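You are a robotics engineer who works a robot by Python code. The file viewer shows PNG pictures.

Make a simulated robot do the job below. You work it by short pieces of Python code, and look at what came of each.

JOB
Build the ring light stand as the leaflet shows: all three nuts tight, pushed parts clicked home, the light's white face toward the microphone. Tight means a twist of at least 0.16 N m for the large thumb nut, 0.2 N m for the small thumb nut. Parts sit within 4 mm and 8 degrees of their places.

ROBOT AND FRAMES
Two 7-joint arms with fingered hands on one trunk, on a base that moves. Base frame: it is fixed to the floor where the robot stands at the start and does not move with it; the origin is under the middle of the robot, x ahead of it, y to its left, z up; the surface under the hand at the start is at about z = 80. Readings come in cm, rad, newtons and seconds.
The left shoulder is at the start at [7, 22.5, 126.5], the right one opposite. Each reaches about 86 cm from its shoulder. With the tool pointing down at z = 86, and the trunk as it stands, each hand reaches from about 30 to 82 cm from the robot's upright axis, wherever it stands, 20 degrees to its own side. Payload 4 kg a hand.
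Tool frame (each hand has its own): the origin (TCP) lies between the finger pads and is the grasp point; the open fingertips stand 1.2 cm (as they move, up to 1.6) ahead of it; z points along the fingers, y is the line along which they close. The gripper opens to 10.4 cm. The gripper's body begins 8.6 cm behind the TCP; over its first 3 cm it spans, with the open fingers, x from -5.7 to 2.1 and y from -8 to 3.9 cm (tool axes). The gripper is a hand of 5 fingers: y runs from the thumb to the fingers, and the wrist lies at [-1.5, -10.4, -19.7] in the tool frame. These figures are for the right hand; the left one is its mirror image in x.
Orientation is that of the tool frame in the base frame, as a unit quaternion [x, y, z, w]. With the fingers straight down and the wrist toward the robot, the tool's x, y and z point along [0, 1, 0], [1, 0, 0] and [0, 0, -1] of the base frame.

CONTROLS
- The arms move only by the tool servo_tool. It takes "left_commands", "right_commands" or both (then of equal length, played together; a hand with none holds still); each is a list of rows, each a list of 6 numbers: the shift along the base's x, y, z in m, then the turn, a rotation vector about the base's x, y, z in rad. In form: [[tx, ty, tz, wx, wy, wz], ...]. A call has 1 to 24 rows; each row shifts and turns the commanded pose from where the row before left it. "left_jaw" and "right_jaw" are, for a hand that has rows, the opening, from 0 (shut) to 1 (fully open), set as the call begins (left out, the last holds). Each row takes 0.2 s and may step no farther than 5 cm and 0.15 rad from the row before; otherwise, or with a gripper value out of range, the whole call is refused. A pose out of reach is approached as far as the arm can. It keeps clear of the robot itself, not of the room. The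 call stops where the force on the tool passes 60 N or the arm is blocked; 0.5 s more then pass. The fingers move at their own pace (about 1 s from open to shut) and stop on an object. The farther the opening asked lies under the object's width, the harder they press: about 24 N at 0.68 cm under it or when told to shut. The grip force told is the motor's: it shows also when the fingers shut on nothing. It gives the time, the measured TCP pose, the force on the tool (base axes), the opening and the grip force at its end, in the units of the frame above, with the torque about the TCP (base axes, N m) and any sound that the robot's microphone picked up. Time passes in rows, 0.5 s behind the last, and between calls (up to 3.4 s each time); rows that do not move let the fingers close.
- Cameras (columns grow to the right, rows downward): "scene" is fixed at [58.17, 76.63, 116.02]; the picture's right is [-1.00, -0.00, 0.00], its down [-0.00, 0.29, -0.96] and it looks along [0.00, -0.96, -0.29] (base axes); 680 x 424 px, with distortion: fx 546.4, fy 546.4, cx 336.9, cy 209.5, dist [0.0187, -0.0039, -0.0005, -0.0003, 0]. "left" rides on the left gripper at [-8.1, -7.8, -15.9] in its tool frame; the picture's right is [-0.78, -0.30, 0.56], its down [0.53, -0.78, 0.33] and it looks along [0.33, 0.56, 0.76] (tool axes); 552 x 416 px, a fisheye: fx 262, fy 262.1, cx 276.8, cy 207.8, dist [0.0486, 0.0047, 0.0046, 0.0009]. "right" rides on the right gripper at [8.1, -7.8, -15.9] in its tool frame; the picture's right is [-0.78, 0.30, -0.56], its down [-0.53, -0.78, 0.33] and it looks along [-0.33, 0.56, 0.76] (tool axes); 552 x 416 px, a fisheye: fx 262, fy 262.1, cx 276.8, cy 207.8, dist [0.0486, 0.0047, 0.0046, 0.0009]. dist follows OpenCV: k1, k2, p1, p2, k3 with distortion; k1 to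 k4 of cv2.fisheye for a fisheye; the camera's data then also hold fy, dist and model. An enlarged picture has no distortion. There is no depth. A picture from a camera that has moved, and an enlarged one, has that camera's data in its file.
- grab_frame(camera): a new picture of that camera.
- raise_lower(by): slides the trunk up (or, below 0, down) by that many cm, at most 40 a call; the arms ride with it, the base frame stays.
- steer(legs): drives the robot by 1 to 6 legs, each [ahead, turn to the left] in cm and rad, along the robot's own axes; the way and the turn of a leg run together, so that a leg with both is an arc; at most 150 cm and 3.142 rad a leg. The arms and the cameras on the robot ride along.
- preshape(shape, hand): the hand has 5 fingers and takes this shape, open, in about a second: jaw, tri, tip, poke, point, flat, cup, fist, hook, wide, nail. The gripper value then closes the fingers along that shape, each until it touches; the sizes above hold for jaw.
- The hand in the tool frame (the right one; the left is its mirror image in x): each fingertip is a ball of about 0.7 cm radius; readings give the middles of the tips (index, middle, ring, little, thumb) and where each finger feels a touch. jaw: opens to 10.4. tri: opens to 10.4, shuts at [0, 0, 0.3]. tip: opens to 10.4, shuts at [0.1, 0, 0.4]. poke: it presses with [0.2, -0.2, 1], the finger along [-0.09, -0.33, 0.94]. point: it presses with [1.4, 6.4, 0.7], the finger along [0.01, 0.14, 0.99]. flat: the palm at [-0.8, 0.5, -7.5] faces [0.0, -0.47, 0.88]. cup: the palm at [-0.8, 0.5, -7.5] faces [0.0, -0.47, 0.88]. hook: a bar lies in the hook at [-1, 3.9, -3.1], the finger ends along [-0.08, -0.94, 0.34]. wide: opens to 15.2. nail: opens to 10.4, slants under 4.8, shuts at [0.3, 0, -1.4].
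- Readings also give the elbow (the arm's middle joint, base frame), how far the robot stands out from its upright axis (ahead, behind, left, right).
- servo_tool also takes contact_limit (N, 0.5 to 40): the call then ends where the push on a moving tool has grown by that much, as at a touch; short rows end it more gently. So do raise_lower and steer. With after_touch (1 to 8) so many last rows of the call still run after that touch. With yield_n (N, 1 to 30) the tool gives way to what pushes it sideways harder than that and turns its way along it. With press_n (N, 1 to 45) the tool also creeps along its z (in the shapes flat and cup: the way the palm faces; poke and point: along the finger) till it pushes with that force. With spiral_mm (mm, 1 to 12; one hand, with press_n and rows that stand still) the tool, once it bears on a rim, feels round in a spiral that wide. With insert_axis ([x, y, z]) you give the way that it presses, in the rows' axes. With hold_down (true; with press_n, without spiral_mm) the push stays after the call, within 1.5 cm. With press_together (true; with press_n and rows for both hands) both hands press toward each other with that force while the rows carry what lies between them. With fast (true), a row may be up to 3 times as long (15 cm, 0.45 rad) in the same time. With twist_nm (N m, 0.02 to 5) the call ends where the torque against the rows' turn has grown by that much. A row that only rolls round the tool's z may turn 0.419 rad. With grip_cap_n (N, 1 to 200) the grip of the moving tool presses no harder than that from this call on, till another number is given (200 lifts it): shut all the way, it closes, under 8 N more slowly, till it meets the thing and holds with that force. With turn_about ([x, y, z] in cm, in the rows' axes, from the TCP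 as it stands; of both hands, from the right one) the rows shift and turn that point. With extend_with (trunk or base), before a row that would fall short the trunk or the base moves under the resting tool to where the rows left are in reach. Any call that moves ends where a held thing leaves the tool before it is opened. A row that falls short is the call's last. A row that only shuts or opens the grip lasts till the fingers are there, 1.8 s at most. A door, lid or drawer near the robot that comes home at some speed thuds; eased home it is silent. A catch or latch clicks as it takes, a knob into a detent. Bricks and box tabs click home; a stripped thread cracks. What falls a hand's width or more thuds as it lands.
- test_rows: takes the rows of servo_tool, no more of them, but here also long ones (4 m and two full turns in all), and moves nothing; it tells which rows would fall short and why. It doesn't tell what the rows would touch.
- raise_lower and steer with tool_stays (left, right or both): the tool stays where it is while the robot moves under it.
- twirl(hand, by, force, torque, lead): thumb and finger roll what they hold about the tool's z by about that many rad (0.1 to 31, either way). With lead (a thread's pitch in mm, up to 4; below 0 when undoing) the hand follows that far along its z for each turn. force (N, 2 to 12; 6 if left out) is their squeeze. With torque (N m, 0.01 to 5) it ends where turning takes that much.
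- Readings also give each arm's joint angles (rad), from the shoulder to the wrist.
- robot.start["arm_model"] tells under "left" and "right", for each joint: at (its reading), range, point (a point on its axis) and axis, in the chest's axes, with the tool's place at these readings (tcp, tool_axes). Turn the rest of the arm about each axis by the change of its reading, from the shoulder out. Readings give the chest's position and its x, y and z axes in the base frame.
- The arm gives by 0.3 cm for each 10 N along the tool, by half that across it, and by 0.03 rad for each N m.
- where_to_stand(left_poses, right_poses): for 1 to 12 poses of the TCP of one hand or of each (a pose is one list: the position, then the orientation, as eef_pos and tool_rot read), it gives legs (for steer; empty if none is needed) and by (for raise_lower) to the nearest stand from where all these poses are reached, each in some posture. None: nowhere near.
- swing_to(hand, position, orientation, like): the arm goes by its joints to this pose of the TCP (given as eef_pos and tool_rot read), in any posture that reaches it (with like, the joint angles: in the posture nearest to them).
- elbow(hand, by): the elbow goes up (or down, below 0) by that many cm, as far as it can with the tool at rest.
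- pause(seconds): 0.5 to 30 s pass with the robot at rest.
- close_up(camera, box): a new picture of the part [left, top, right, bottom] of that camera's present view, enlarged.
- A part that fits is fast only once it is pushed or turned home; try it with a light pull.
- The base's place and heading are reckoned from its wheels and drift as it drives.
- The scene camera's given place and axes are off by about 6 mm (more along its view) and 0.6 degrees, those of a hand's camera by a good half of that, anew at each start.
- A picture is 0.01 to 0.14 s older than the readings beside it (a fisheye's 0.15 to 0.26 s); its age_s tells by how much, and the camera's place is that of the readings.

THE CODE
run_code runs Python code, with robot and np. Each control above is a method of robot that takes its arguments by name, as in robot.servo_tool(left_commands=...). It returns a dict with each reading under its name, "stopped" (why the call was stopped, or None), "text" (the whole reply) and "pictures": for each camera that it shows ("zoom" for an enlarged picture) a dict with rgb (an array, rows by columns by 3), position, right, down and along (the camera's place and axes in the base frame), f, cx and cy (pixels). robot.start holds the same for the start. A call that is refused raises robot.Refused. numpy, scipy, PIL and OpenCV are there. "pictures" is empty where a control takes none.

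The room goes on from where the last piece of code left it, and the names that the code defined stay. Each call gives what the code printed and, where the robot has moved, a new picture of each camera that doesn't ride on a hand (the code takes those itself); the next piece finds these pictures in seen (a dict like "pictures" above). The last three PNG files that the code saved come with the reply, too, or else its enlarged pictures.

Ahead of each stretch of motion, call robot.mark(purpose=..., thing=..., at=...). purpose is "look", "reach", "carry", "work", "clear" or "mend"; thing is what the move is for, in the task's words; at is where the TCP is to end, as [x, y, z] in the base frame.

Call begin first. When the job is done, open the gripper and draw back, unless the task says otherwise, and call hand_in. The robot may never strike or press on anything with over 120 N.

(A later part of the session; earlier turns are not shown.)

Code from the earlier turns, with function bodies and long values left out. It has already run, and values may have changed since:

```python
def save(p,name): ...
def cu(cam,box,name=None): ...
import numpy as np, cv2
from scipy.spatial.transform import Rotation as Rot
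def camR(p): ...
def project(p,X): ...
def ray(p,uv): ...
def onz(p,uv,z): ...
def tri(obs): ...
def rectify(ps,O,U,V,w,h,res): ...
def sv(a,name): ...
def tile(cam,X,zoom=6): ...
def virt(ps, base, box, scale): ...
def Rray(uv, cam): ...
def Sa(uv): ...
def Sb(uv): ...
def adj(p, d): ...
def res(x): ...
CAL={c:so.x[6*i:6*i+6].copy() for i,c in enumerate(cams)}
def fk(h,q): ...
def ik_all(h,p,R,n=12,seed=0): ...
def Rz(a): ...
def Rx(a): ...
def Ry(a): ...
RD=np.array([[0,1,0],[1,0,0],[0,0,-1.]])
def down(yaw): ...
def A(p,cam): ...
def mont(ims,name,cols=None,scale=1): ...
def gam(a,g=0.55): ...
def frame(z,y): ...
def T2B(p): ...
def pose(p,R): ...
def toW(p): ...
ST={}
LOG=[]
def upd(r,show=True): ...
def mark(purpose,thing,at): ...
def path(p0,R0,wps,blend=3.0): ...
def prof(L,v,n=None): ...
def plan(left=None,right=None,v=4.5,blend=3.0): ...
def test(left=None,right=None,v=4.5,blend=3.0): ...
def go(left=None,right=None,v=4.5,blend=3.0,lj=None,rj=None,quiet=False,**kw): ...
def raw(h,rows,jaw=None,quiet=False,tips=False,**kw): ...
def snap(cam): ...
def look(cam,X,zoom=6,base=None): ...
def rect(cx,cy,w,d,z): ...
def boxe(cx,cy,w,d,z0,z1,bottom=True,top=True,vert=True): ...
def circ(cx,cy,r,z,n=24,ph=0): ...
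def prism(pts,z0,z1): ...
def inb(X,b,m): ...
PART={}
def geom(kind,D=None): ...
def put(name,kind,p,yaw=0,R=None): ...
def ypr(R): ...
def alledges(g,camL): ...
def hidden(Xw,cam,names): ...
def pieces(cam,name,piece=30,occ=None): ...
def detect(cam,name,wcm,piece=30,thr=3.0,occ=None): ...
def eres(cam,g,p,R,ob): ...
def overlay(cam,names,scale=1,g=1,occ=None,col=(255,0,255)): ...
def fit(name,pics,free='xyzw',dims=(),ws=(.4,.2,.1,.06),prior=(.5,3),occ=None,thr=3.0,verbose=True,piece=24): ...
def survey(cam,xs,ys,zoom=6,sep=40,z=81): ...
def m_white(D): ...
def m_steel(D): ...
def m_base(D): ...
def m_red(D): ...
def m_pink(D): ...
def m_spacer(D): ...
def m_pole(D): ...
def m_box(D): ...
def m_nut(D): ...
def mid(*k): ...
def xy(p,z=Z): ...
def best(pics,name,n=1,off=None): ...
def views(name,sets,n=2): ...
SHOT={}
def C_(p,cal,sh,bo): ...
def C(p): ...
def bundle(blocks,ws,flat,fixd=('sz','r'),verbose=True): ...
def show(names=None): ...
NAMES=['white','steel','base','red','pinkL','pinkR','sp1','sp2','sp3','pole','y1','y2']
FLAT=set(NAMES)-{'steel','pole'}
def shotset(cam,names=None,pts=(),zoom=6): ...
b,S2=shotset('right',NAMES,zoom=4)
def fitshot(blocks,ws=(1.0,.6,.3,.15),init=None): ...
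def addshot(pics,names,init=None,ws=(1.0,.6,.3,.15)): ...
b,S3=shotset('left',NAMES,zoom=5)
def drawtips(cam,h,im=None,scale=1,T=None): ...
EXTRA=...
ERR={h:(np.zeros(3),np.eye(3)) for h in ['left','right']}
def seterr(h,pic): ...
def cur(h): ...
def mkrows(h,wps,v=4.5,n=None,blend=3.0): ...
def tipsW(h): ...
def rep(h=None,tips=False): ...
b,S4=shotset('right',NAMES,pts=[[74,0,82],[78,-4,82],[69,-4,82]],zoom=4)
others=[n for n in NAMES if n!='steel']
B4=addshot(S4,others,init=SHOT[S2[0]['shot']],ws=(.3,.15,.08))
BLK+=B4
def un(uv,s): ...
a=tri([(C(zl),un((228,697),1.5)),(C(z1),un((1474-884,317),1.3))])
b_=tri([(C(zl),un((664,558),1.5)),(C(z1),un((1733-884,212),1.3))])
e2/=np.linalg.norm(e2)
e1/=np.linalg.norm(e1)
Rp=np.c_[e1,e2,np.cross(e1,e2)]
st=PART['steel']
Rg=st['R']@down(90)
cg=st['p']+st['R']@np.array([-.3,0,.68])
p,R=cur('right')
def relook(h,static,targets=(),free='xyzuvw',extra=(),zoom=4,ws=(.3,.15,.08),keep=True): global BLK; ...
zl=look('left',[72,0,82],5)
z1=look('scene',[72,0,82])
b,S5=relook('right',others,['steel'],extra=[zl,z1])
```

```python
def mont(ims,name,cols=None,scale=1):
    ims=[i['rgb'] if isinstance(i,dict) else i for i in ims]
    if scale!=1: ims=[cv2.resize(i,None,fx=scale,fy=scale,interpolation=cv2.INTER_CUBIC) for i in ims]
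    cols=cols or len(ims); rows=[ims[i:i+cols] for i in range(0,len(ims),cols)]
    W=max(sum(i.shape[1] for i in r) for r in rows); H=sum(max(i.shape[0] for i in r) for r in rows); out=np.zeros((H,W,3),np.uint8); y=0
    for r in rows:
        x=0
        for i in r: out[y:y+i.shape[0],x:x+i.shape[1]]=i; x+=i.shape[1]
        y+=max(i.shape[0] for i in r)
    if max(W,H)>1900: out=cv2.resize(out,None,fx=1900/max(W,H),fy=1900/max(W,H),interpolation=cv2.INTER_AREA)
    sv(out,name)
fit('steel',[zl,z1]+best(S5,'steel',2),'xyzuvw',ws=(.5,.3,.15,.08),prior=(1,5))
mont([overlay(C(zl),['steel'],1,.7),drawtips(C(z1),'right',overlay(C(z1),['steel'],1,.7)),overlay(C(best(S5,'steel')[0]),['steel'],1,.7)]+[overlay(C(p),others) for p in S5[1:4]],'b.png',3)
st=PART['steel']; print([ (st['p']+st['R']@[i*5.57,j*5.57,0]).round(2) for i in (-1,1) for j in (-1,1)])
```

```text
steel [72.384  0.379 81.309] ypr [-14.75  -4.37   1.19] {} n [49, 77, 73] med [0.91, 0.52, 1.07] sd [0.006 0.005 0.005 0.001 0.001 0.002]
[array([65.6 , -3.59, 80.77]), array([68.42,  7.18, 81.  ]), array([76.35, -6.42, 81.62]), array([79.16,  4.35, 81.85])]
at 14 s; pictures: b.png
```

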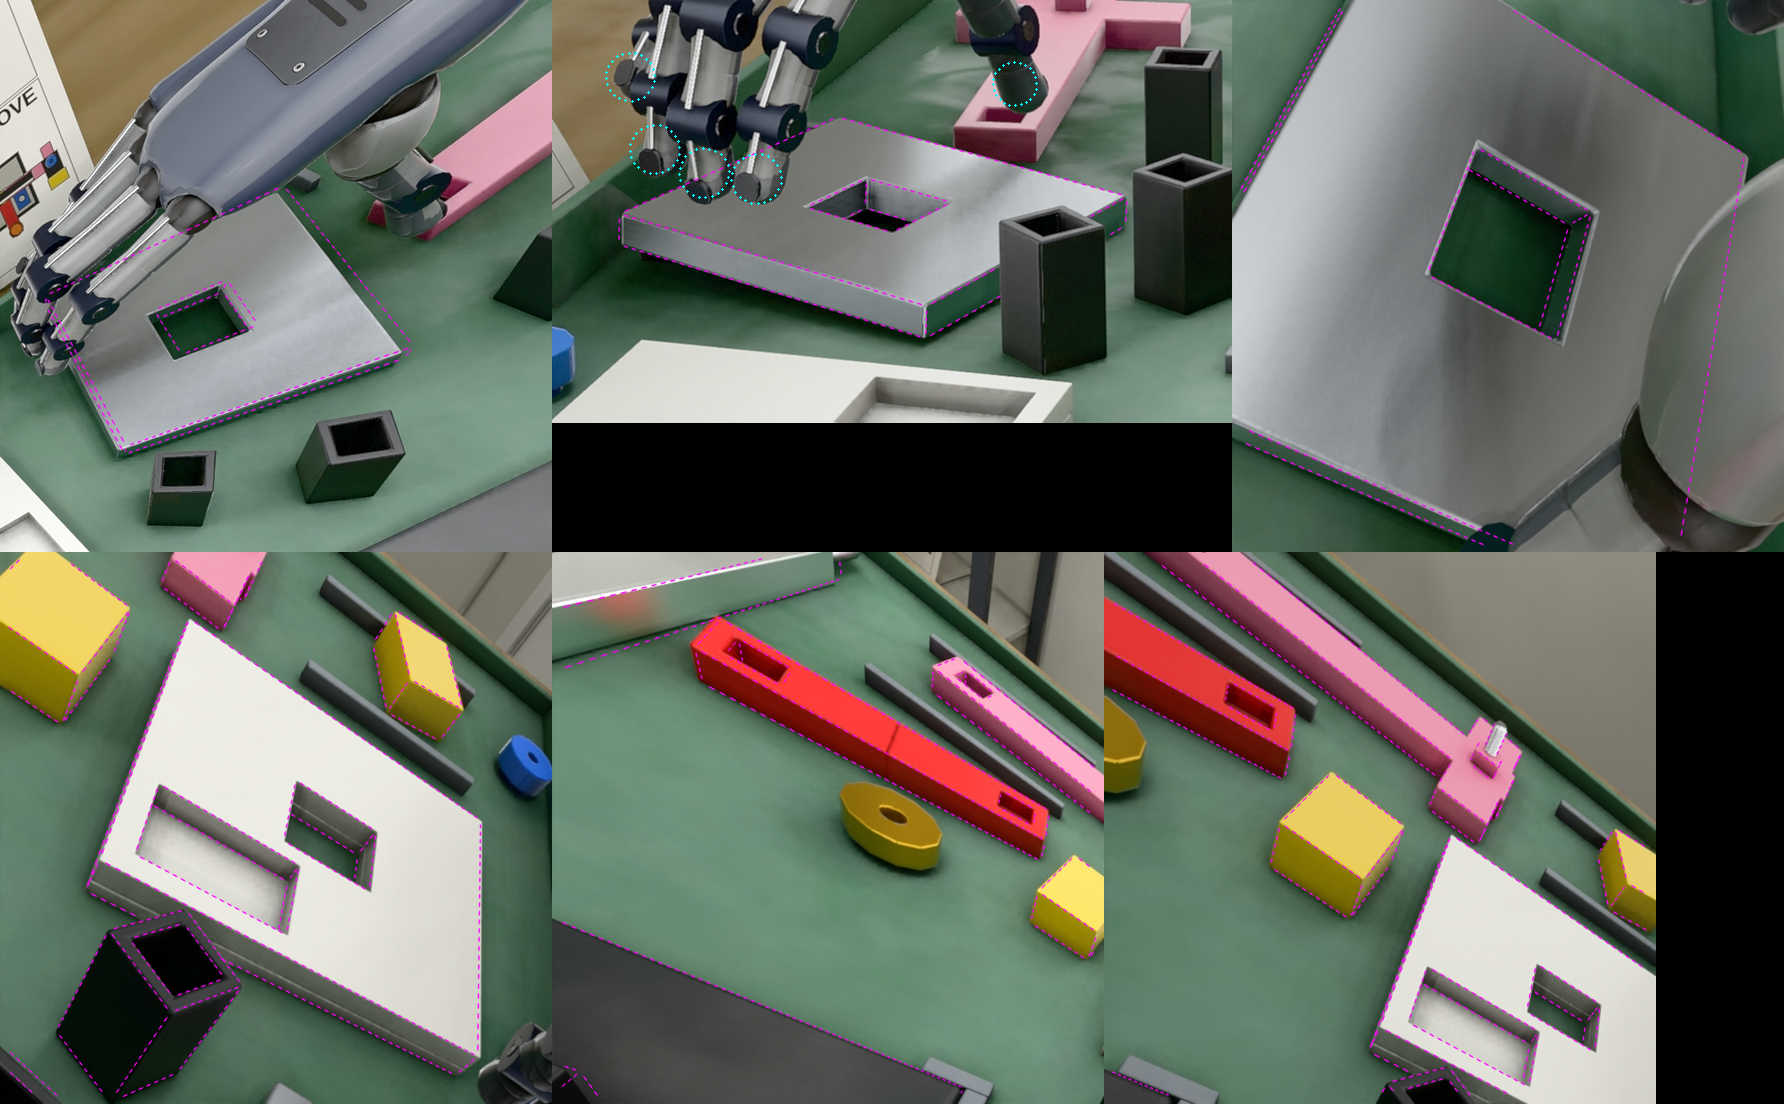

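```python
fit('steel',[z1]+best(S5,'steel',2),'xyzuvw',ws=(.2,.1,.08),prior=(1,5))
st=PART['steel']; Rg=Rz(-14.8)@Ry(-2.8)@Rx(2.4)@down(90); cg=np.array([st['p'][0]-.3,st['p'][1]+.08,81.93])
go(right=[(cg,Rg)],v=1.0); 
z1=look('scene',[72,0,82])
b,S5=relook('right',others,['steel'],extra=[z1])
mont([drawtips(C(z1),'right',overlay(C(z1),['steel'],1.5,.7),1.5),drawtips(C(best(S5,'steel')[0]),'right',overlay(C(best(S5,'steel')[0]),['steel'],1,.7))],'b.png')
print((tipsW('right')-st['p'])@st['R'])
```

```text
steel [72.414  0.375 81.315] ypr [-14.54  -4.28   1.16] {} n [75, 86] med [0.55, 1.28] sd [0.007 0.005 0.005 0.001 0.002 0.002]
right p [72.2   0.51 81.97] ypr [75.4 -2.4 -2.6] F [-0.2 -0.6 -0.4] M [-0.    0.02 -0.01] w 13.25 g 0.2 q [ 0.88  0.08 -0.64  0.98  1.04 -1.22 -0.92] el [ 42. -24.  99.]
   t: 15.4 | right joints allow a turn about the tool's z of: [1.92, -0.524] | chest position: [7.76, -1.83, 118.47]
right7 [ 0.168 -0.186  0.112] [ 2.3  1.7 -1.1] 0.47
err right [ 0.15 -0.16  0.11] [ 2.3  1.7 -1.1]
steel [72.312  0.505 81.335] ypr [-15.58  -4.15   1.01] {} n [72, 70] med [0.59, 0.4] sd [0.007 0.004 0.005 0.001 0.001 0.002]
[[-0.956  7.132  1.525]
 [ 0.797  7.294  1.356]
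 [ 2.58   7.338  1.693]
 [ 4.144  6.629  3.403]
 [-0.02  -7.369  1.072]]
at 15 s; pictures: scene, b.png
```

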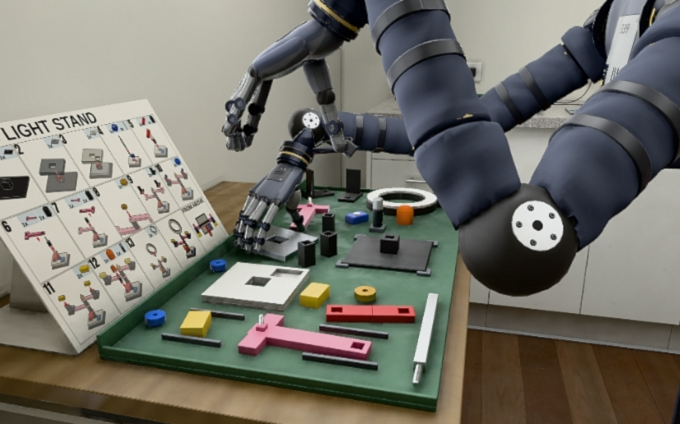

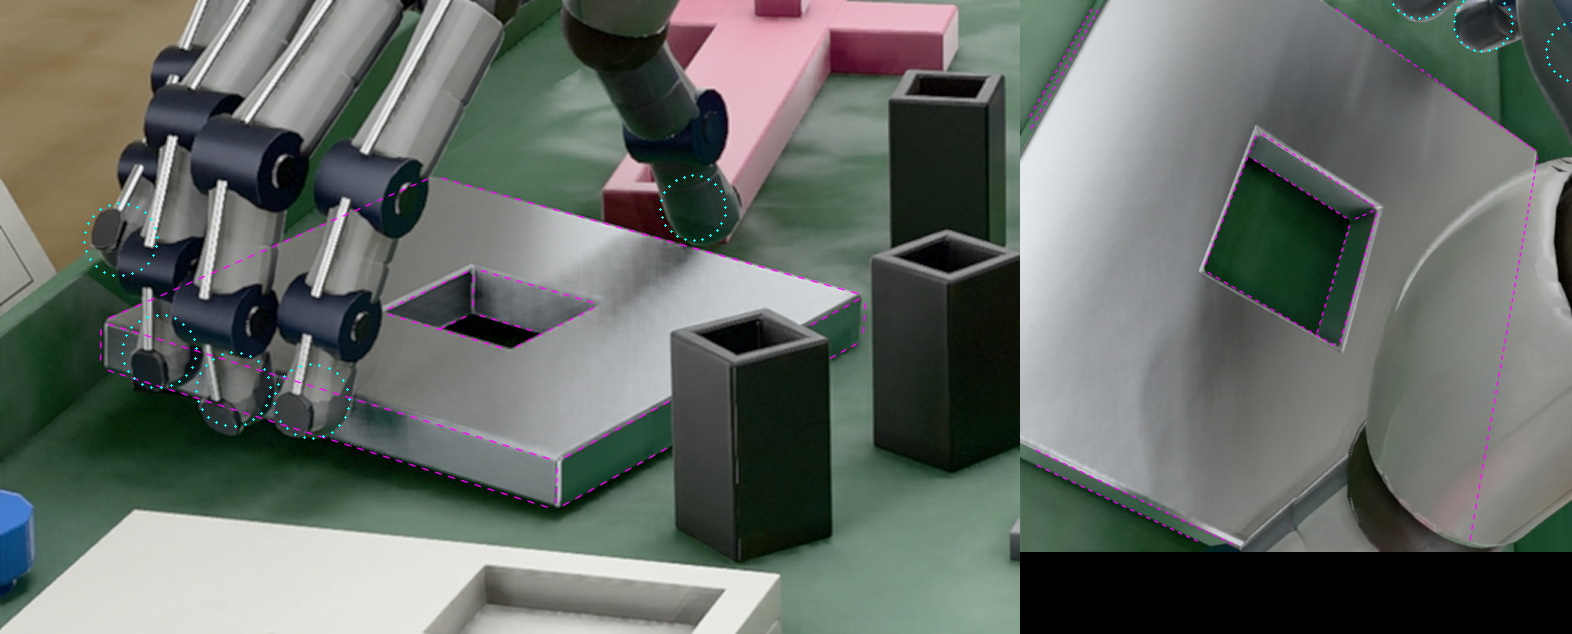

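```python
p,R=cur('right')
go(right=[(p+[0.03,0,-.2],Rz(-.5)@Rx(-.9)@R)],rj=11.9/15.2,v=1.0,quiet=True); rep('right',True)
print((tipsW('right')-st['p'])@st['R'])
if 'right_touch' not in ST['r']['text']:
    raw('right',[[0,0,0]],jaw=0,tips=True)
z1=look('scene',[72,0,82]); z2=look('right',[72,0,82],3)
mont([drawtips(C(z1),'right',overlay(C(z1),['steel'],1.5,.7),1.5),z2['rgb']],'b.png')
```

```text
right p [72.16  0.39 81.64] ypr [75.  -1.9 -2.1] F [-1.1 -0.4 -0.1] M [-0.02 -0.01  0.02] w 12.38 g 5.0 q [ 0.89  0.08 -0.65  0.97  1.03 -1.22 -0.9 ] el [ 42. -24.  99.]
  tips [[0.62, 6.78, -0.22], [-1.08, 6.74, -0.04], [-2.65, 6.79, -0.51], [-4.25, 6.38, -2.43], [-0.02, -6.78, -0.39]]
   t: 16.1 | right joints allow a turn about the tool's z of: [1.92, -0.524] | chest position: [7.77, -1.83, 118.47]
[[-0.756  6.627  0.661]
 [ 0.937  6.603  0.421]
 [ 2.522  6.659  0.836]
 [ 4.192  6.233  2.693]
 [-0.007 -6.929  0.599]]
right p [72.1   0.4  82.02] ypr [75.2 -1.8 -2.3] F [1.  1.2 2.7] M [-0.04  0.04  0.15] w 10.27 g 24.1 q [ 0.89  0.08 -0.65  0.97  1.03 -1.22 -0.9 ] el [ 42. -24.  99.]
  tips [[0.56, 6.19, 0.02], [-1.09, 6.16, 0.32], [-2.78, 6.17, -0.11], [-4.33, 5.46, -1.83], [0.03, -5.91, 0.17]]
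   t: 17.6 | left_mean force: [-0.18, -0.1, 0.01] | right_mean force: [0.55, 0.91, 1.51] | right_touch: [[0.62, 5.8, -0.51], [-1.06, 5.7, 0.3], [-2.81, 5.81, -0.31], -, [-0.06, -5.25, -0.53]] | right joints allow a turn about the tool's z of: [1.92, -0.524] | chest position: [7.73, -1.81, 118.47]
at 18 s; pictures: scene, b.png
```

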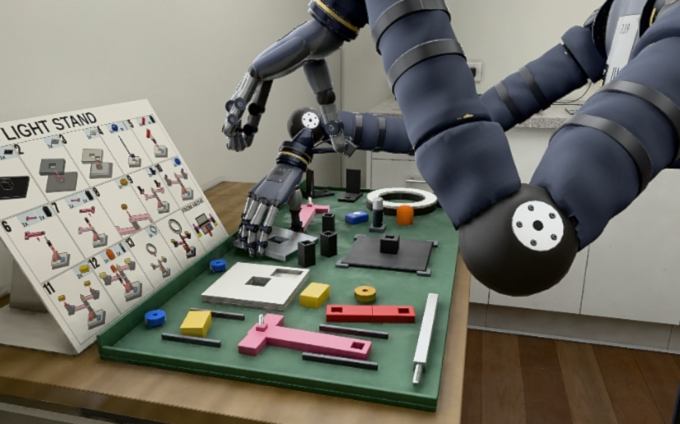

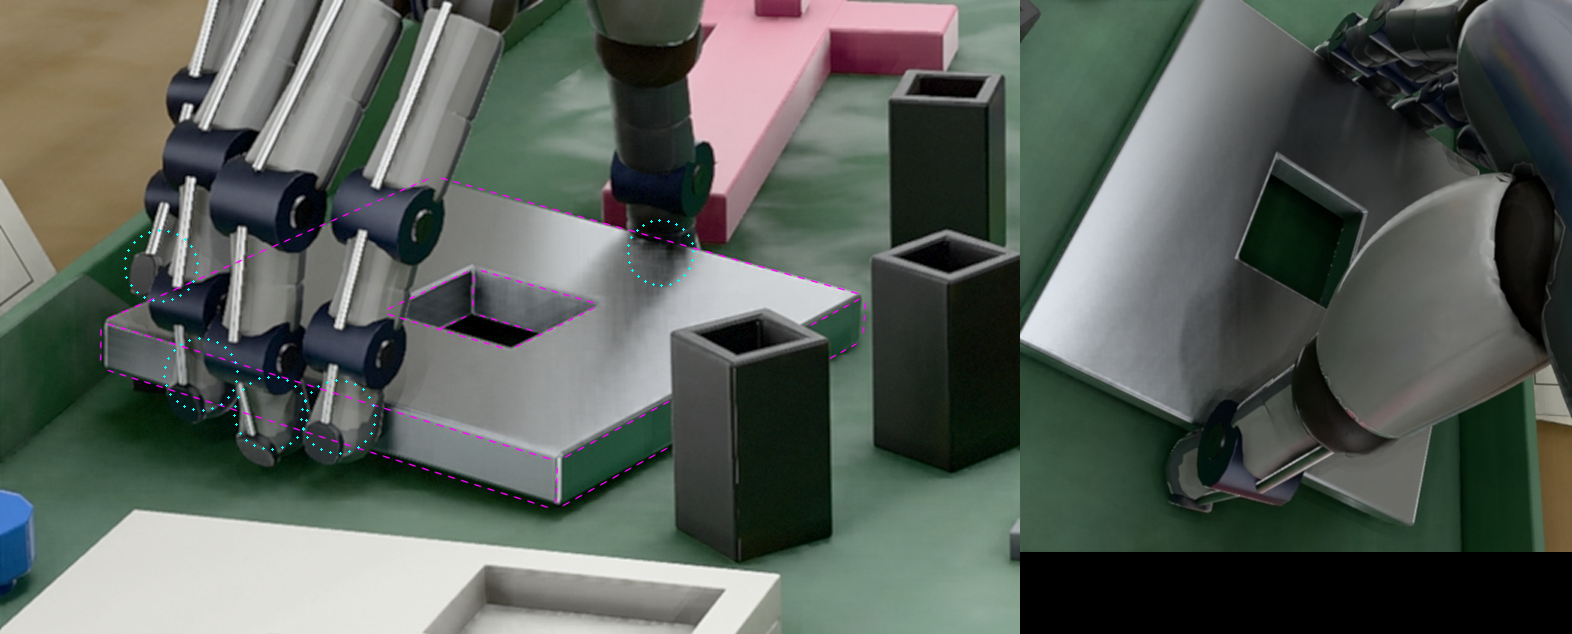

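```python
mark('carry','steel weight plate',[51.5,-.7,82.2])
p,R=cur('right')
go(right=[(p+[-.3,0,6],R)],v=1.5); rep('right',True)
z1=look('scene',p+[0,0,6]); z2=look('right',p+[0,0,6],3)
mont([z1,z2],'b.png')
```

```text
right p [71.82  0.35 84.63] ypr [75.  -1.9 -2.3] F [-0.5 -0.2  0. ] M [ 0.03 -0.02  0.02] w 3.91 g 0.0 q [ 0.9   0.1  -0.65  1.05  1.02 -1.28 -0.84] el [ 42. -24.  99.]
   t: 19.0 | right joints allow a turn about the tool's z of: [1.92, -0.524] | chest position: [7.77, -1.82, 118.47] | stopped in row 5 (right hand): the held thing left the tool; the commanded pose is now the measured one
right p [71.82  0.35 84.63] ypr [75.  -1.9 -2.3] F [-0.5 -0.2  0. ] M [ 0.03 -0.02  0.02] w 3.91 g 0.0 q [ 0.9   0.1  -0.65  1.05  1.02 -1.28 -0.84] el [ 42. -24.  99.]
  tips [[0.54, 3.7, 0.4], [-1.09, 2.99, 0.44], [-2.7, 4.97, -0.02], [-4.33, 4.12, -1.19], [-0.05, -1.44, 0.27]]
   t: 19.0 | right joints allow a turn about the tool's z of: [1.92, -0.524] | chest position: [7.77, -1.82, 118.47] | stopped in row 5 (right hand): the held thing left the tool; the commanded pose is now the measured one
at 20 s; pictures: scene, b.png
```

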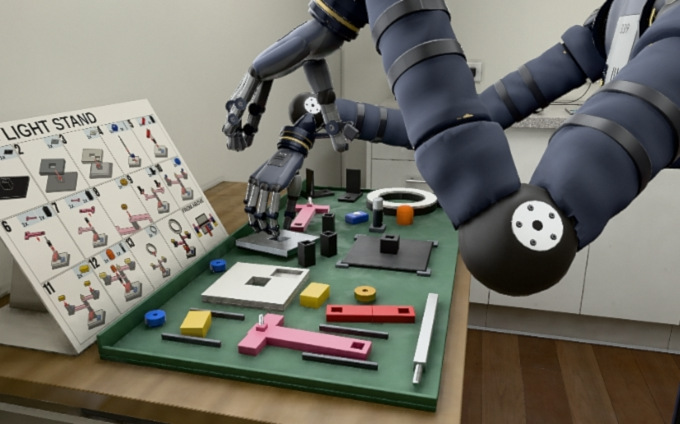

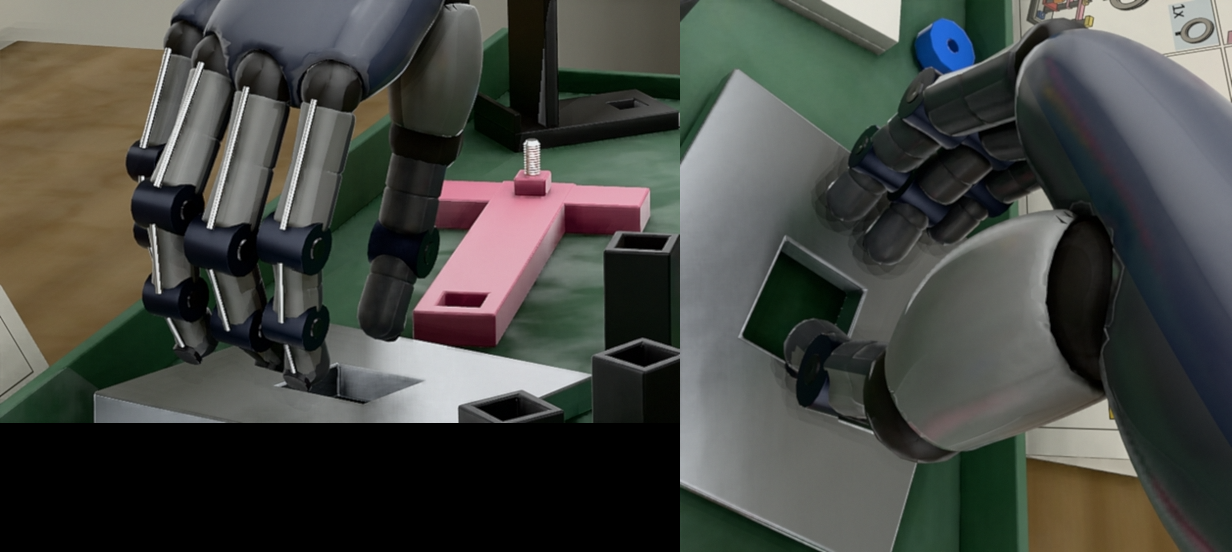

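```python
p,R=cur('left')
za=look('scene',p+[-2,0,5],3); 
z1=look('scene',[72,0,82])
b,S5=relook('right',others,['steel'],extra=[z1],ws=(.5,.3,.15,.08))
mont([drawtips(C(za),'left',cv2.resize(za['rgb'],None,fx=2,fy=2,interpolation=cv2.INTER_CUBIC),2),overlay(C(z1),['steel'],1.5,.7)],'b.png',1)
st=PART['steel']; print([ (st['p']+st['R']@[i*5.57,j*5.57,0]).round(2) for i in (-1,1) for j in (-1,1)])
for L_ in LOG[-6:]: print(L_['t'],L_['left_eef_pos'],L_['left_tool_rot'],L_['right_eef_pos'],L_['right_tool_rot'],L_['right_joint angles'],L_['chest position'])
```

```text
right8 [ 0.113 -0.011 -0.168] [-2.7 -1.  -2.7] 0.45
err right [ 0.14 -0.08 -0.17] [-2.7 -1.  -2.7]
steel [72.403  0.407 81.092] ypr [-14.51  -1.19  -0.23] {} n [40, 37] med [0.91, 0.66] sd [0.008 0.012 0.009 0.002 0.002 0.003]
[array([65.62, -3.59, 81.  ]), array([68.41,  7.19, 80.95]), array([76.4 , -6.38, 81.23]), array([79.19,  4.4 , 81.19])]
12.3 [64.16, 13.85, 105.25] [0.783, 0.622, 0.0, 0.001] [72.05, -13.55, 82.3] [0.177, 0.983, -0.016, 0.05] [0.993, -0.021, -0.7, 0.784, 1.042, -1.21, -1.061] [7.67, -1.81, 118.47]
14.3 [64.29, 13.78, 105.37] [0.783, 0.622, 0.0, 0.001] [70.02, -16.13, 83.95] [0.243, 0.968, 0.055, 0.014] [0.888, 0.099, -0.6, 0.997, 1.105, -1.251, -0.916] [7.76, -1.84, 118.47]
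15.4 [64.29, 13.79, 105.37] [0.783, 0.622, 0.0, 0.001] [70.14, -15.99, 81.81] [0.241, 0.97, 0.02, 0.025] [0.883, 0.084, -0.642, 0.976, 1.045, -1.216, -0.916] [7.76, -1.83, 118.47]
16.1 [64.3, 13.79, 105.36] [0.783, 0.622, 0.0, 0.001] [70.18, -16.15, 81.53] [0.245, 0.969, 0.01, 0.023] [0.887, 0.08, -0.653, 0.97, 1.028, -1.218, -0.899] [7.77, -1.83, 118.47]
17.6 [64.27, 13.8, 105.37] [0.783, 0.622, 0.0, 0.001] [70.12, -16.13, 81.91] [0.243, 0.97, 0.009, 0.024] [0.89, 0.079, -0.653, 0.969, 1.028, -1.223, -0.901] [7.73, -1.81, 118.47]
19.0 [64.26, 13.77, 105.37] [0.784, 0.621, 0.0, 0.001] [69.84, -16.11, 84.52] [0.245, 0.969, 0.01, 0.024] [0.904, 0.098, -0.646, 1.047, 1.025, -1.276, -0.838] [7.77, -1.82, 118.47]
at 21 s; pictures: b.png
```

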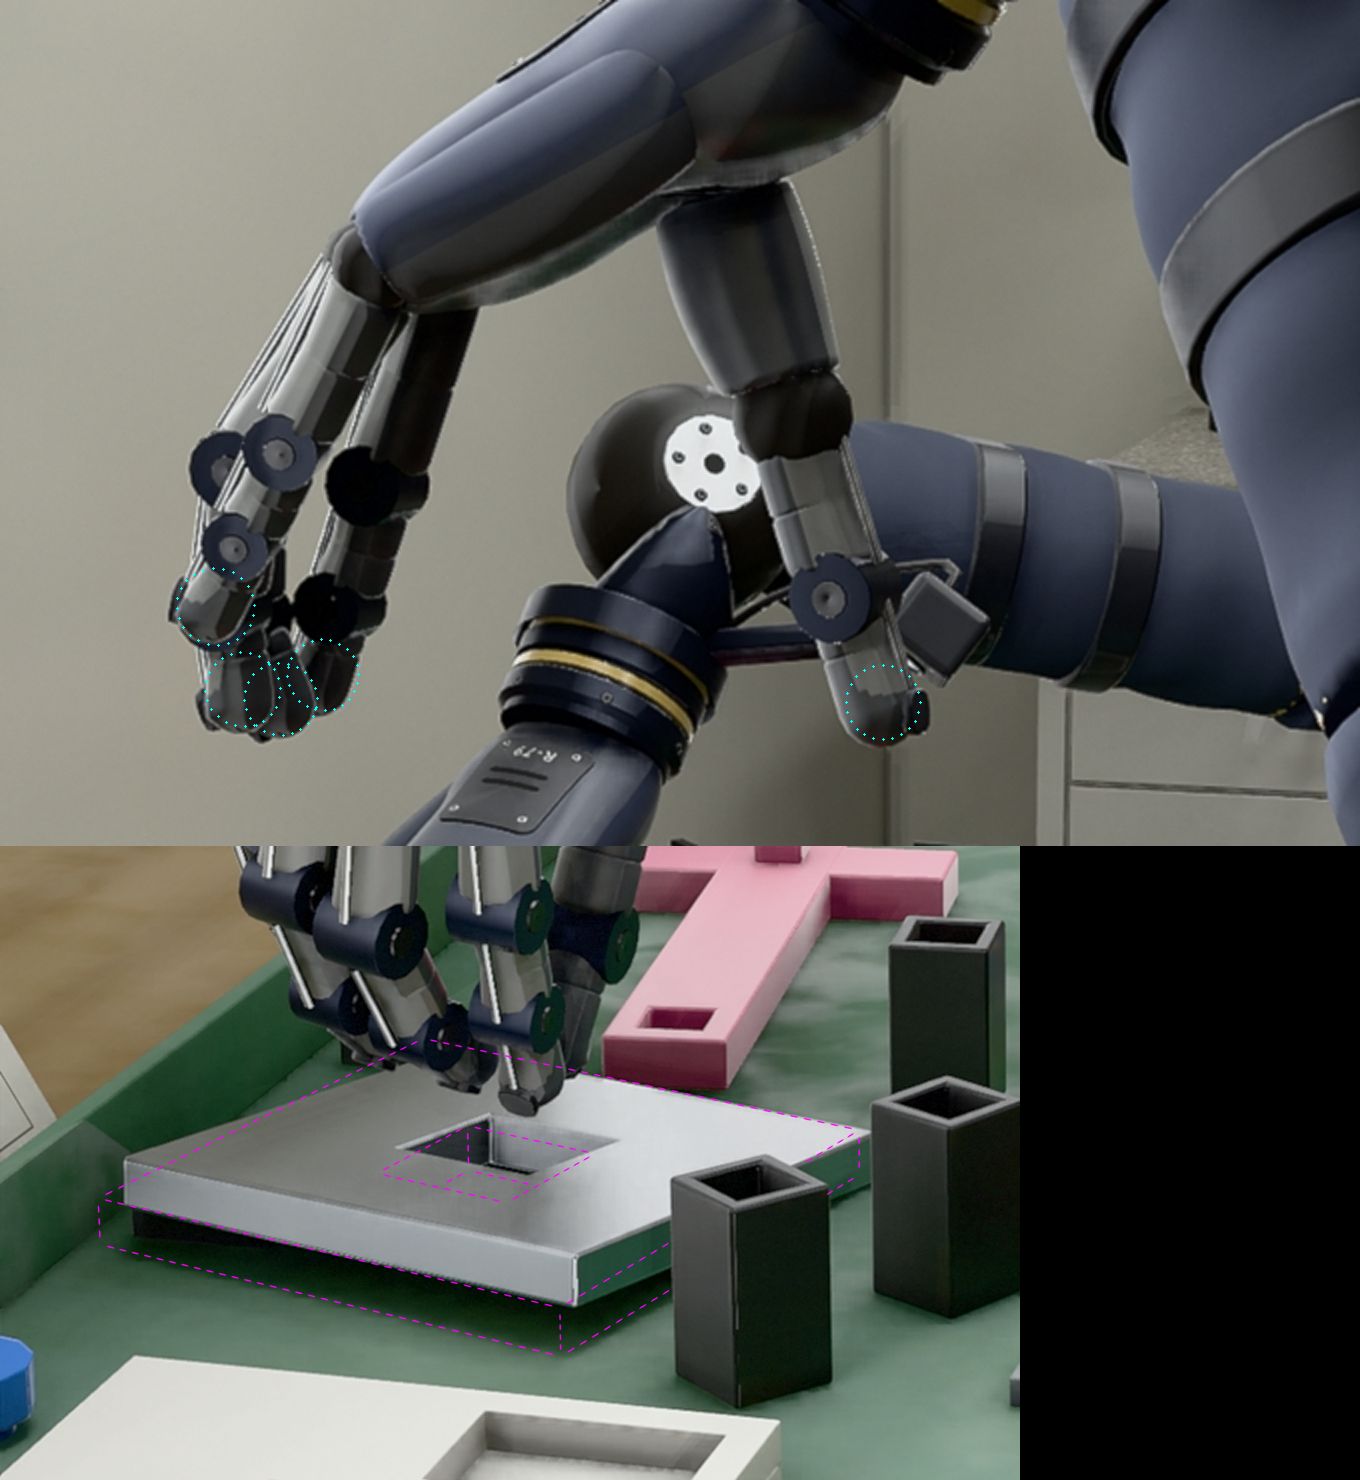

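```python
put('steel','steel',[72.1,0.1,81.37],R=Rz(-15)@Rx(5.3))
fit('steel',[z1]+best(S5,'steel',2),'xyzuvw',ws=(.4,.2,.1,.08),prior=(1,5))
st=PART['steel']; print([ (st['p']+st['R']@[i*5.57,j*5.57,0]).round(2) for i in (-1,1) for j in (-1,1)])
mont([overlay(C(z1),['steel'],1.3,.7),overlay(C(best(S5,'steel')[0]),['steel'],1,.7)],'b.png')
TAU=37
def side(h,P,Rp,half,gap=0,zc=.62,tip=(0.8,1.7,.4),tau=TAU):
    # tool pose whose fingertip line stands beside the plate's edge
    u=Rp[:,1]*(1 if h=='right' else -1); n=Rp[:,2]; t=np.radians(tau)
    R=frame(-n*np.cos(t)+u*np.sin(t),-u*np.cos(t)-n*np.sin(t))
    tp=np.array(tip)*[-1 if h=='right' else 1,1,1]
    return P+n*zc-u*(half+.62+gap)-R@tp,R
for h in ['left','right']:
    for P,Rp,half in [(st['p'],st['R'],5.57),(np.array([51.8,-.7,87]),np.eye(3),5.57),(np.array([51.8,-.7,81.5]),np.eye(3),5.57),(PART['white']['p'],np.eye(3),6.3)]:
        p,R=side(h,P,Rp,half); print(h,p.round(1),*ik_all(h,p-[8,0,118.5],R,5))
pr,Rr=side('right',st['p'],st['R'],5.57,1); pl,Rl=side('left',st['p'],st['R'],5.57,1)
p,R=cur('right')
Rm=Rz(-10)@Ry(-15)@RD
test(right=[(p+[0,-1,4],R),(pr+[-2,-4,9],Rm),(pr+[0,0,3],Rr)],left=[(pl+[0,3,12],Rl),(pl+[0,0,3],Rl)])
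```

```text
steel [72.128 -0.007 81.336] ypr [-15.66   0.41   5.07] {} n [65, 70] med [0.54, 0.66] sd [0.006 0.005 0.006 0.001 0.002 0.002]
[array([65.26, -3.85, 80.88]), array([68.27,  6.84, 81.87]), array([75.99, -6.85, 80.8 ]), array([78.99,  3.83, 81.79])]
left [74.2  4.5 83.7] 0.0 0.38 [ 1.17 -0.01 -0.94  0.66  0.75 -1.62  1.82] [ 38.  21. -12.]
left [52.6  4.4 89. ] 0.0 0.04 [ 1.38  0.55 -1.58  1.93  1.37 -1.52  2.96] [36. 38. -6.]
left [52.6  4.4 83.5] 0.0 0.18 [ 0.96  0.5  -1.25  1.88  1.06 -1.72  2.82] [ 32.  37. -17.]
left [69.7 23.6 82.8] 0.0 0.14 [ 0.78  0.32 -0.36  1.2   0.5  -1.87  1.77] [ 31.  32. -21.]
right [71.5 -5.3 82.8] 0.01 0.2 [ 0.83 -0.02 -0.41  1.08  0.37 -1.81  2.25] [ 32. -21. -21.]
right [52.6 -5.8 89. ] 0.01 0.1 [ 1.21  0.58 -1.39  1.95  1.28 -1.66  2.9 ] [ 34. -39. -10.]
right [52.6 -5.8 83.5] 0.0 0.16 [ 1.03  0.56 -1.34  1.9   1.12 -1.65  2.84] [ 32. -38. -15.]
right [69.7 12.  82.8] 0.0 0.12 [ 1.29 -0.28 -1.45  0.49  1.27 -1.42  2.34] [ 37. -12.  -8.]
27 rows: every row is in reach
left fingertips at the last pose, as now bent (base frame): [[76.4, -8.2, 83.3], [75.0, -7.3, 83.2], [73.6, -6.3, 83.5], [72.7, -4.9, 85.2], [71.2, -16.5, 89.6]]
right fingertips at the last pose, as now bent (base frame): [[68.3, -22.7, 85.5], [66.8, -21.9, 85.6], [65.1, -21.6, 85.4], [63.4, -21.4, 86.5], [68.3, -21.4, 86.8]]
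at 21 s; pictures: scene, b.png
```

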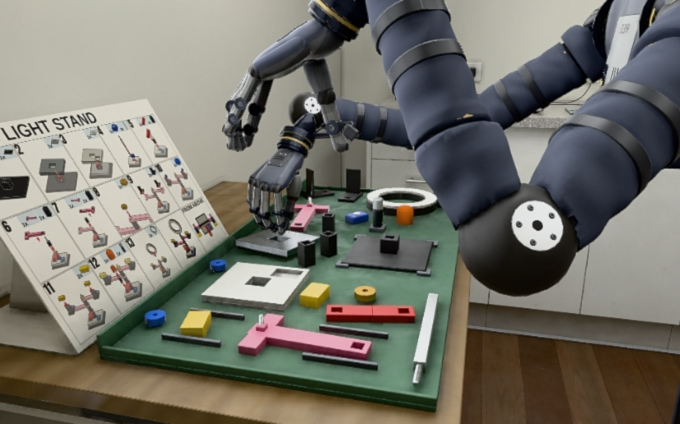

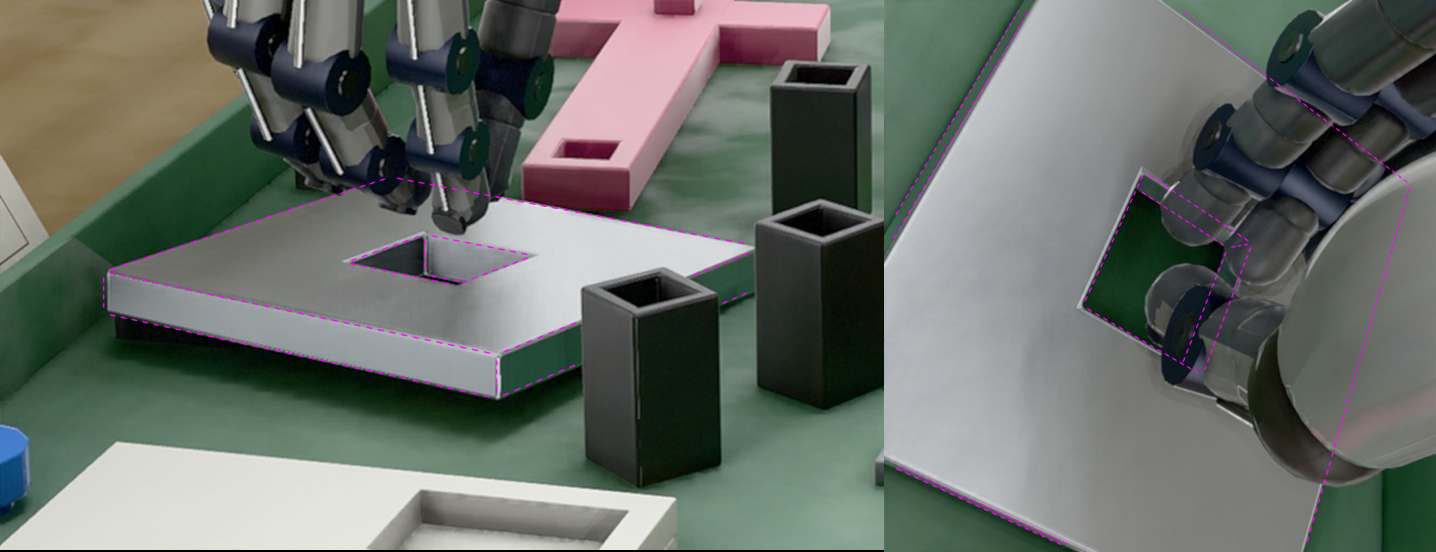

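```python
mark('mend','steel weight plate',[73,8,90])
upd(robot.preshape(shape='flat',hand='left')); rep('left',True)
p,R=cur('left')
za=look('scene',p+[0,0,5],2.5)
mont([drawtips(C(za),'left',cv2.resize(za['rgb'],None,fx=1.6,fy=1.6,interpolation=cv2.INTER_CUBIC),1.6),snap('left')],'b.png')
T_=ST['left']['tips']; nf=np.array([0,-.47,.88]); df=np.array([0,.88,.47]); print(np.c_[T_[:,0],T_@df,T_@nf])
```

```text
left p [ 59.28  28.39 105.52] ypr [ 0.3 -0.3  0.1] F [-0.6 -1.  -0.1] M [-0.    0.01  0.04] w 0.0 g 0.1 q [ 0.76  0.65 -0.19  2.1   0.73 -1.98  0.5 ] el [ 35.  42. 101.]
  tips [[-1.12, 9.19, -1.92], [1.08, 10.42, -1.82], [3.21, 9.56, -2.09], [5.42, 7.25, -3.3], [-4.68, 5.2, -4.47]]
   t: 22.3 | chest position: [7.77, -1.84, 118.47]
[[-1.12   7.185 -6.009]
 [ 1.08   8.314 -6.499]
 [ 3.21   7.431 -6.332]
 [ 5.42   4.829 -6.311]
 [-4.68   2.475 -6.378]]
at 22 s; pictures: scene, b.png
```

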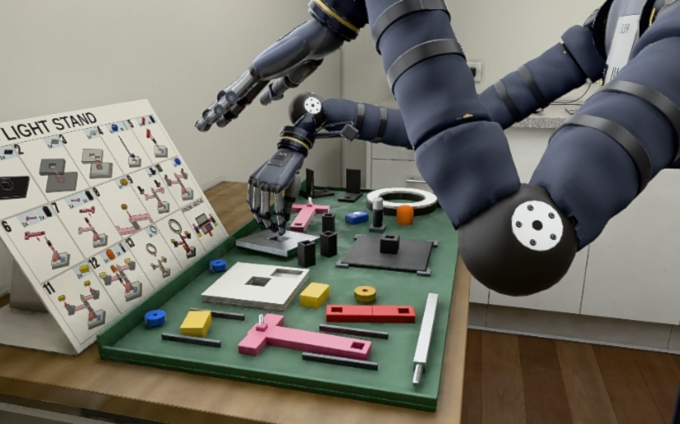

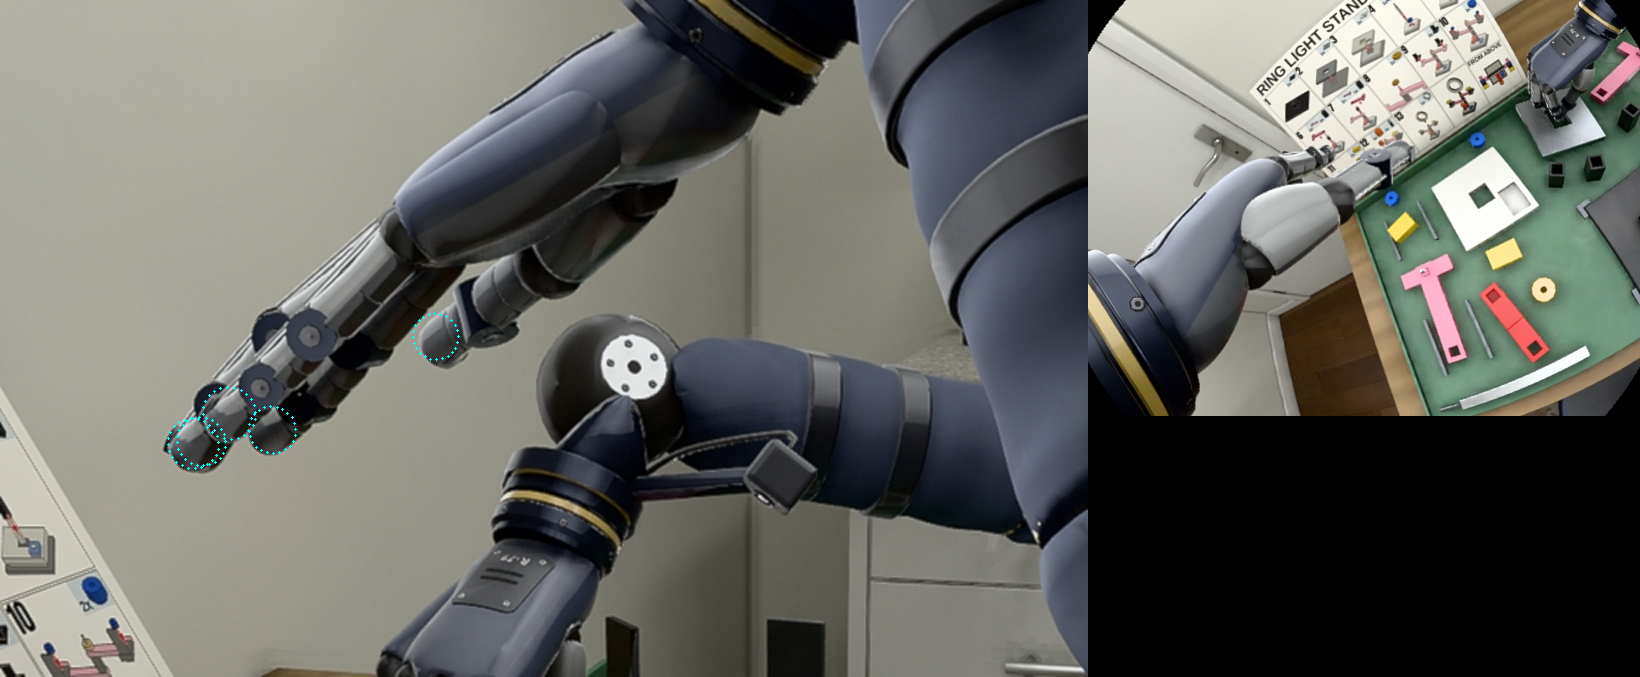

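```python
TM=np.array([1.08,10.42,-1.82]); TRg=np.array([3.21,9.56,-2.09])
def side(h,P,Rp,half,gap=0,zc=.66,dx=0):
    m=np.array([1 if h=='left' else -1,1,1]); a,b_=TM*m,TRg*m
    F=(a-b_)/np.linalg.norm(a-b_); D=df-F*(df@F); D/=np.linalg.norm(D)
    Rt=np.c_[F,np.cross(-D,F),-D]      # plate axes in the tool frame
    R=Rp@Rt.T; u=Rp[:,1]*(1 if h=='right' else -1)
    return P+Rp[:,2]*zc+Rp[:,0]*dx-u*(half+.6+gap)-R@((a+b_)/2),R
for h in ['left','right']:
    for P,Rp,half in [(st['p'],st['R'],5.57),(np.array([51.8,-.7,87]),np.eye(3),5.57),(np.array([51.8,-.7,81.5]),np.eye(3),5.57),(PART['white']['p'],np.eye(3),6.3)]:
        p,R=side(h,P,Rp,half); print(h,p.round(1),*ik_all(h,p-[8,0,118.5],R,5))
pr,Rr=side('right',st['p'],st['R'],5.57,.8); pl,Rl=side('left',st['p'],st['R'],5.57,.8)
print(Rr,Rl)
p,R=cur('right')
print(np.degrees(Rot.from_matrix(Rr@R.T).as_rotvec()))
test(right=[(p+[-2,-2,6],R),(pr+[-3,-8,11],Rz(-10)@Ry(-10)@RD),(pr+[0,0,5],Rr)],left=[(pl+[-3,5,12],Rl),(pl+[0,0,5],Rl)])
```

```text
left [70.4 -0.7 89.9] 0.0 0.68 [ 1.01  0.32 -0.96  1.3   1.11 -1.33  1.86] [ 35.  31. -16.]
left [50.3 -1.1 95.6] 0.0 0.23 [ 0.7   0.5  -0.87  2.28  0.83 -1.62  2.68] [ 27.  37. -22.]
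left [50.3 -1.1 90.1] 0.0 0.29 [ 0.41  0.39 -0.72  2.22  0.62 -1.63  2.44] [ 21.  34. -28.]
left [67.4 18.1 89.4] 0.0 0.43 [ 0.54  0.46 -0.24  1.61  0.92 -1.58  1.74] [ 24.  37. -24.]
right [70.6  0.  89.9] 0.0 0.45 [ 0.58  0.05 -0.4   1.58  0.45 -1.49  2.2 ] [ 27. -23. -27.]
right [50.3 -0.3 95.6] 0.01 0.22 [ 0.54  0.41 -0.68  2.3   0.77 -1.75  2.53] [ 24. -35. -26.]
right [50.3 -0.3 90.1] 0.0 0.27 [ 0.3   0.31 -0.58  2.24  0.57 -1.7   2.3 ] [ 18. -32. -30.]
right [67.4 17.4 89.4] 0.0 0.37 [ 0.94 -0.03 -1.    1.27  0.72 -1.27  2.4 ] [ 34. -20. -19.]
[[ 0.901  0.245  0.357]
 [-0.207 -0.481  0.852]
 [ 0.381 -0.842 -0.383]] [[-0.859  0.498 -0.117]
 [ 0.357  0.42  -0.835]
 [-0.367 -0.759 -0.538]]
[  51.529   81.673 -136.345]
27 rows: every row is in reach
left fingertips at the last pose, as now bent (base frame): [[75.5, -12.8, 89.2], [74.4, -11.4, 87.4], [72.4, -10.3, 87.5], [69.9, -8.8, 89.0], [76.6, -13.9, 94.9]]
right fingertips at the last pose, as now bent (base frame): [[69.1, -17.0, 95.0], [67.6, -16.3, 94.6], [66.0, -16.0, 93.8], [64.1, -16.4, 93.4], [68.3, -16.6, 95.3]]
at 22 s; pictures: scene
```

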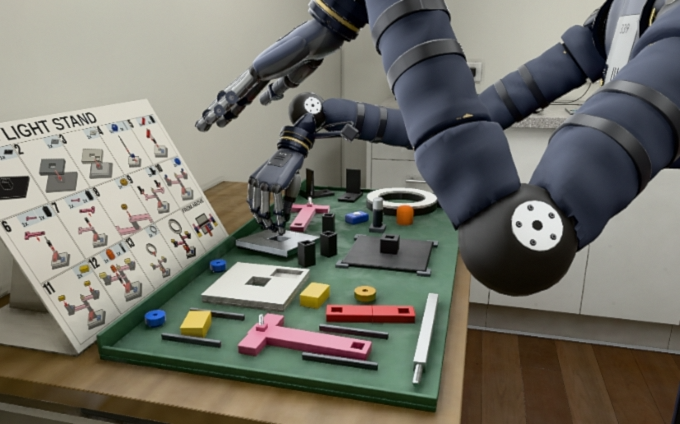

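```python
lib8='''
def handsph(h,tips=None):
    m=np.array([1 if h=='right' else -1,1,1]); tips=ST[h]['tips'] if tips is None else np.array(tips); S=[]
    for i,(b,L) in enumerate([((.8,3,-8.1),8.7),((-1.1,3.1,-8.3),9.5),((-3,3,-8.2),9.0),((-4.8,2.9,-8.2),7.0),((0,-2.8,-9.6),10.5)]):
        b=np.array(b)*m; d=tips[i]-b; c=np.linalg.norm(d); sag=np.sqrt(max(0,3*c*(L-c)/8)); nb=np.cross(d,[1,0,0])*(1 if i<4 else -1); nb/=np.linalg.norm(nb)
        for t in np.linspace(0,1,9): S.append([*(b+d*t+nb*sag*4*t*(1-t)),(.7 if t>.9 else .85) if i<4 else .75+.9*(1-t)])
    for t in np.linspace(0,1,5):
        for x in (-4.1,-2.6,-1.1,.6): S.append([*(np.array([x*(1-t*.2),2.2-8*t,-9.2-5*t])*m),1.7+.6*t])
    S+=[[*(np.array([-1.5,-7.1,-15.3])*m),3.8],[*(np.array([-1.5,-10.4,-19.7])*m),4],[*(np.array([8.1,-7.8,-15.9])*m+[0,-.5,-.8]),2.0],[*(np.array([5,-9.5,-18])*m),1.3]]
    return np.array(S)
def sdf(L,b):
    if b[0]=='c': q=np.stack([np.hypot(L[...,0]-b[1],L[...,1]-b[2])-b[3],abs(L[...,2]-(b[4]+b[5])/2)-(b[5]-b[4])/2],-1)
    else: q=abs(L-[b[0],b[1],(b[4]+b[5])/2])-[b[2]/2,b[3]/2,(b[5]-b[4])/2]
    return np.linalg.norm(np.maximum(q,0),axis=-1)+np.minimum(q.max(-1),0)
FIX={'floor':(60,0,60,100,70,80.83),'backwall':(80.4,0,.6,80,80,83),'rail1':(47.9+3.5,35.0,9.3,.5,80,81.9),'rail2':(51.4,27.9,9.3,.5,80,81.9),'rail3':(71,35,8.4,.5,80,81.9),'rail4':(71,27.9,8.4,.5,80,81.9),'rail5':(77.7,-8.2,3.4,.5,80,81.9),'rail6':(77.7,3.8,3.4,.5,80,81.9),'lwall':(60,39.7,41,.5,80,82),'rwall':(60,-41,41,.5,80,82)}
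def lab(k): return ['index','middle','ring','little','thumb'][k//9]+str(k%9) if k<45 else ('palm' if k<65 else ['cuff','wrist','cam','camarm'][k-65])
def clear(h,poses,tips=None,skip=(),lim=1.5,other=None):
    S=handsph(h,tips); X=np.array([p+S[:,:3]@R.T for p,R in poses]); out={}
    def rec(n,d):
        i,k=np.unravel_index(d.argmin(),d.shape)
        if d[i,k]<lim: out[n]=(round(float(d[i,k]),2),lab(k),int(i))
    for n,pt in PART.items():
        if n in skip: continue
        g=geom(pt['kind']); L=(X-pt['p'])@pt['R']; d=np.min([sdf(L,b) for b in g[1]],0)
        if pt['kind']=='ring': d=np.maximum(d,-sdf(L,g[2][0]))
        rec(n,d-S[:,3])
    for n,b in FIX.items(): rec(n,sdf(X,b)-S[:,3])
    dl=((82.6+(X[...,2]-81)*.565)-X[...,0])*.87-S[:,3]; dl[(X[...,1]<-4-S[:,3])|(X[...,2]>109)]=9; rec('leaflet',dl)
    o='left' if h=='right' else 'right'; So=handsph(o); op=other or [cur(o)]*len(poses); Y=np.array([p+So[:,:3]@R.T for p,R in op])
    rec('otherhand',(np.linalg.norm(X[:,:,None]-Y[:,None],axis=-1)-So[:,3]).min(2)-S[:,3])
    print('clear',h,out)
def samp(h,wps,n=30,blend=3.0):
    f,L=path(*cur(h),wps,blend); return [f(t) for t in np.linspace(0,L,n)]
def chk(left=None,right=None,skip=(),tips=None,blend=3.0):
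    sl=samp('left',left,blend=blend) if left else None; sr=samp('right',right,blend=blend) if right else None
    if left: clear('left',sl,tips,skip,other=sr)
    if right: clear('right',sr,tips,skip,other=sl)
'''
open('/workdir/lib8.py','w').write(lib8); exec(lib8)
p,R=cur('right')
wr=[(p+[-1,-2,5],Rz(-10)@R),(pr+[-3,-8,9],Rz(-10)@Ry(-10)@RD),(pr+[0,0,4],Rr)]; wl=[(pl+[-3,9,10],Rl),(pl+[0,0,4],Rl)]
chk(wl,wr); test(wl,wr)
```

```text
clear left {}
clear right {'steel': (0.8, 'index8', 0)}
26 rows: every row is in reach
left fingertips at the last pose, as now bent (base frame): [[75.5, -12.8, 88.3], [74.5, -11.4, 86.4], [72.4, -10.2, 86.5], [69.9, -8.7, 88.0], [76.6, -13.9, 94.0]]
right fingertips at the last pose, as now bent (base frame): [[69.1, -17.1, 93.9], [67.6, -16.3, 93.5], [66.1, -16.0, 92.7], [64.1, -16.4, 92.4], [68.3, -16.6, 94.3]]
at 22 s; pictures: scene
```

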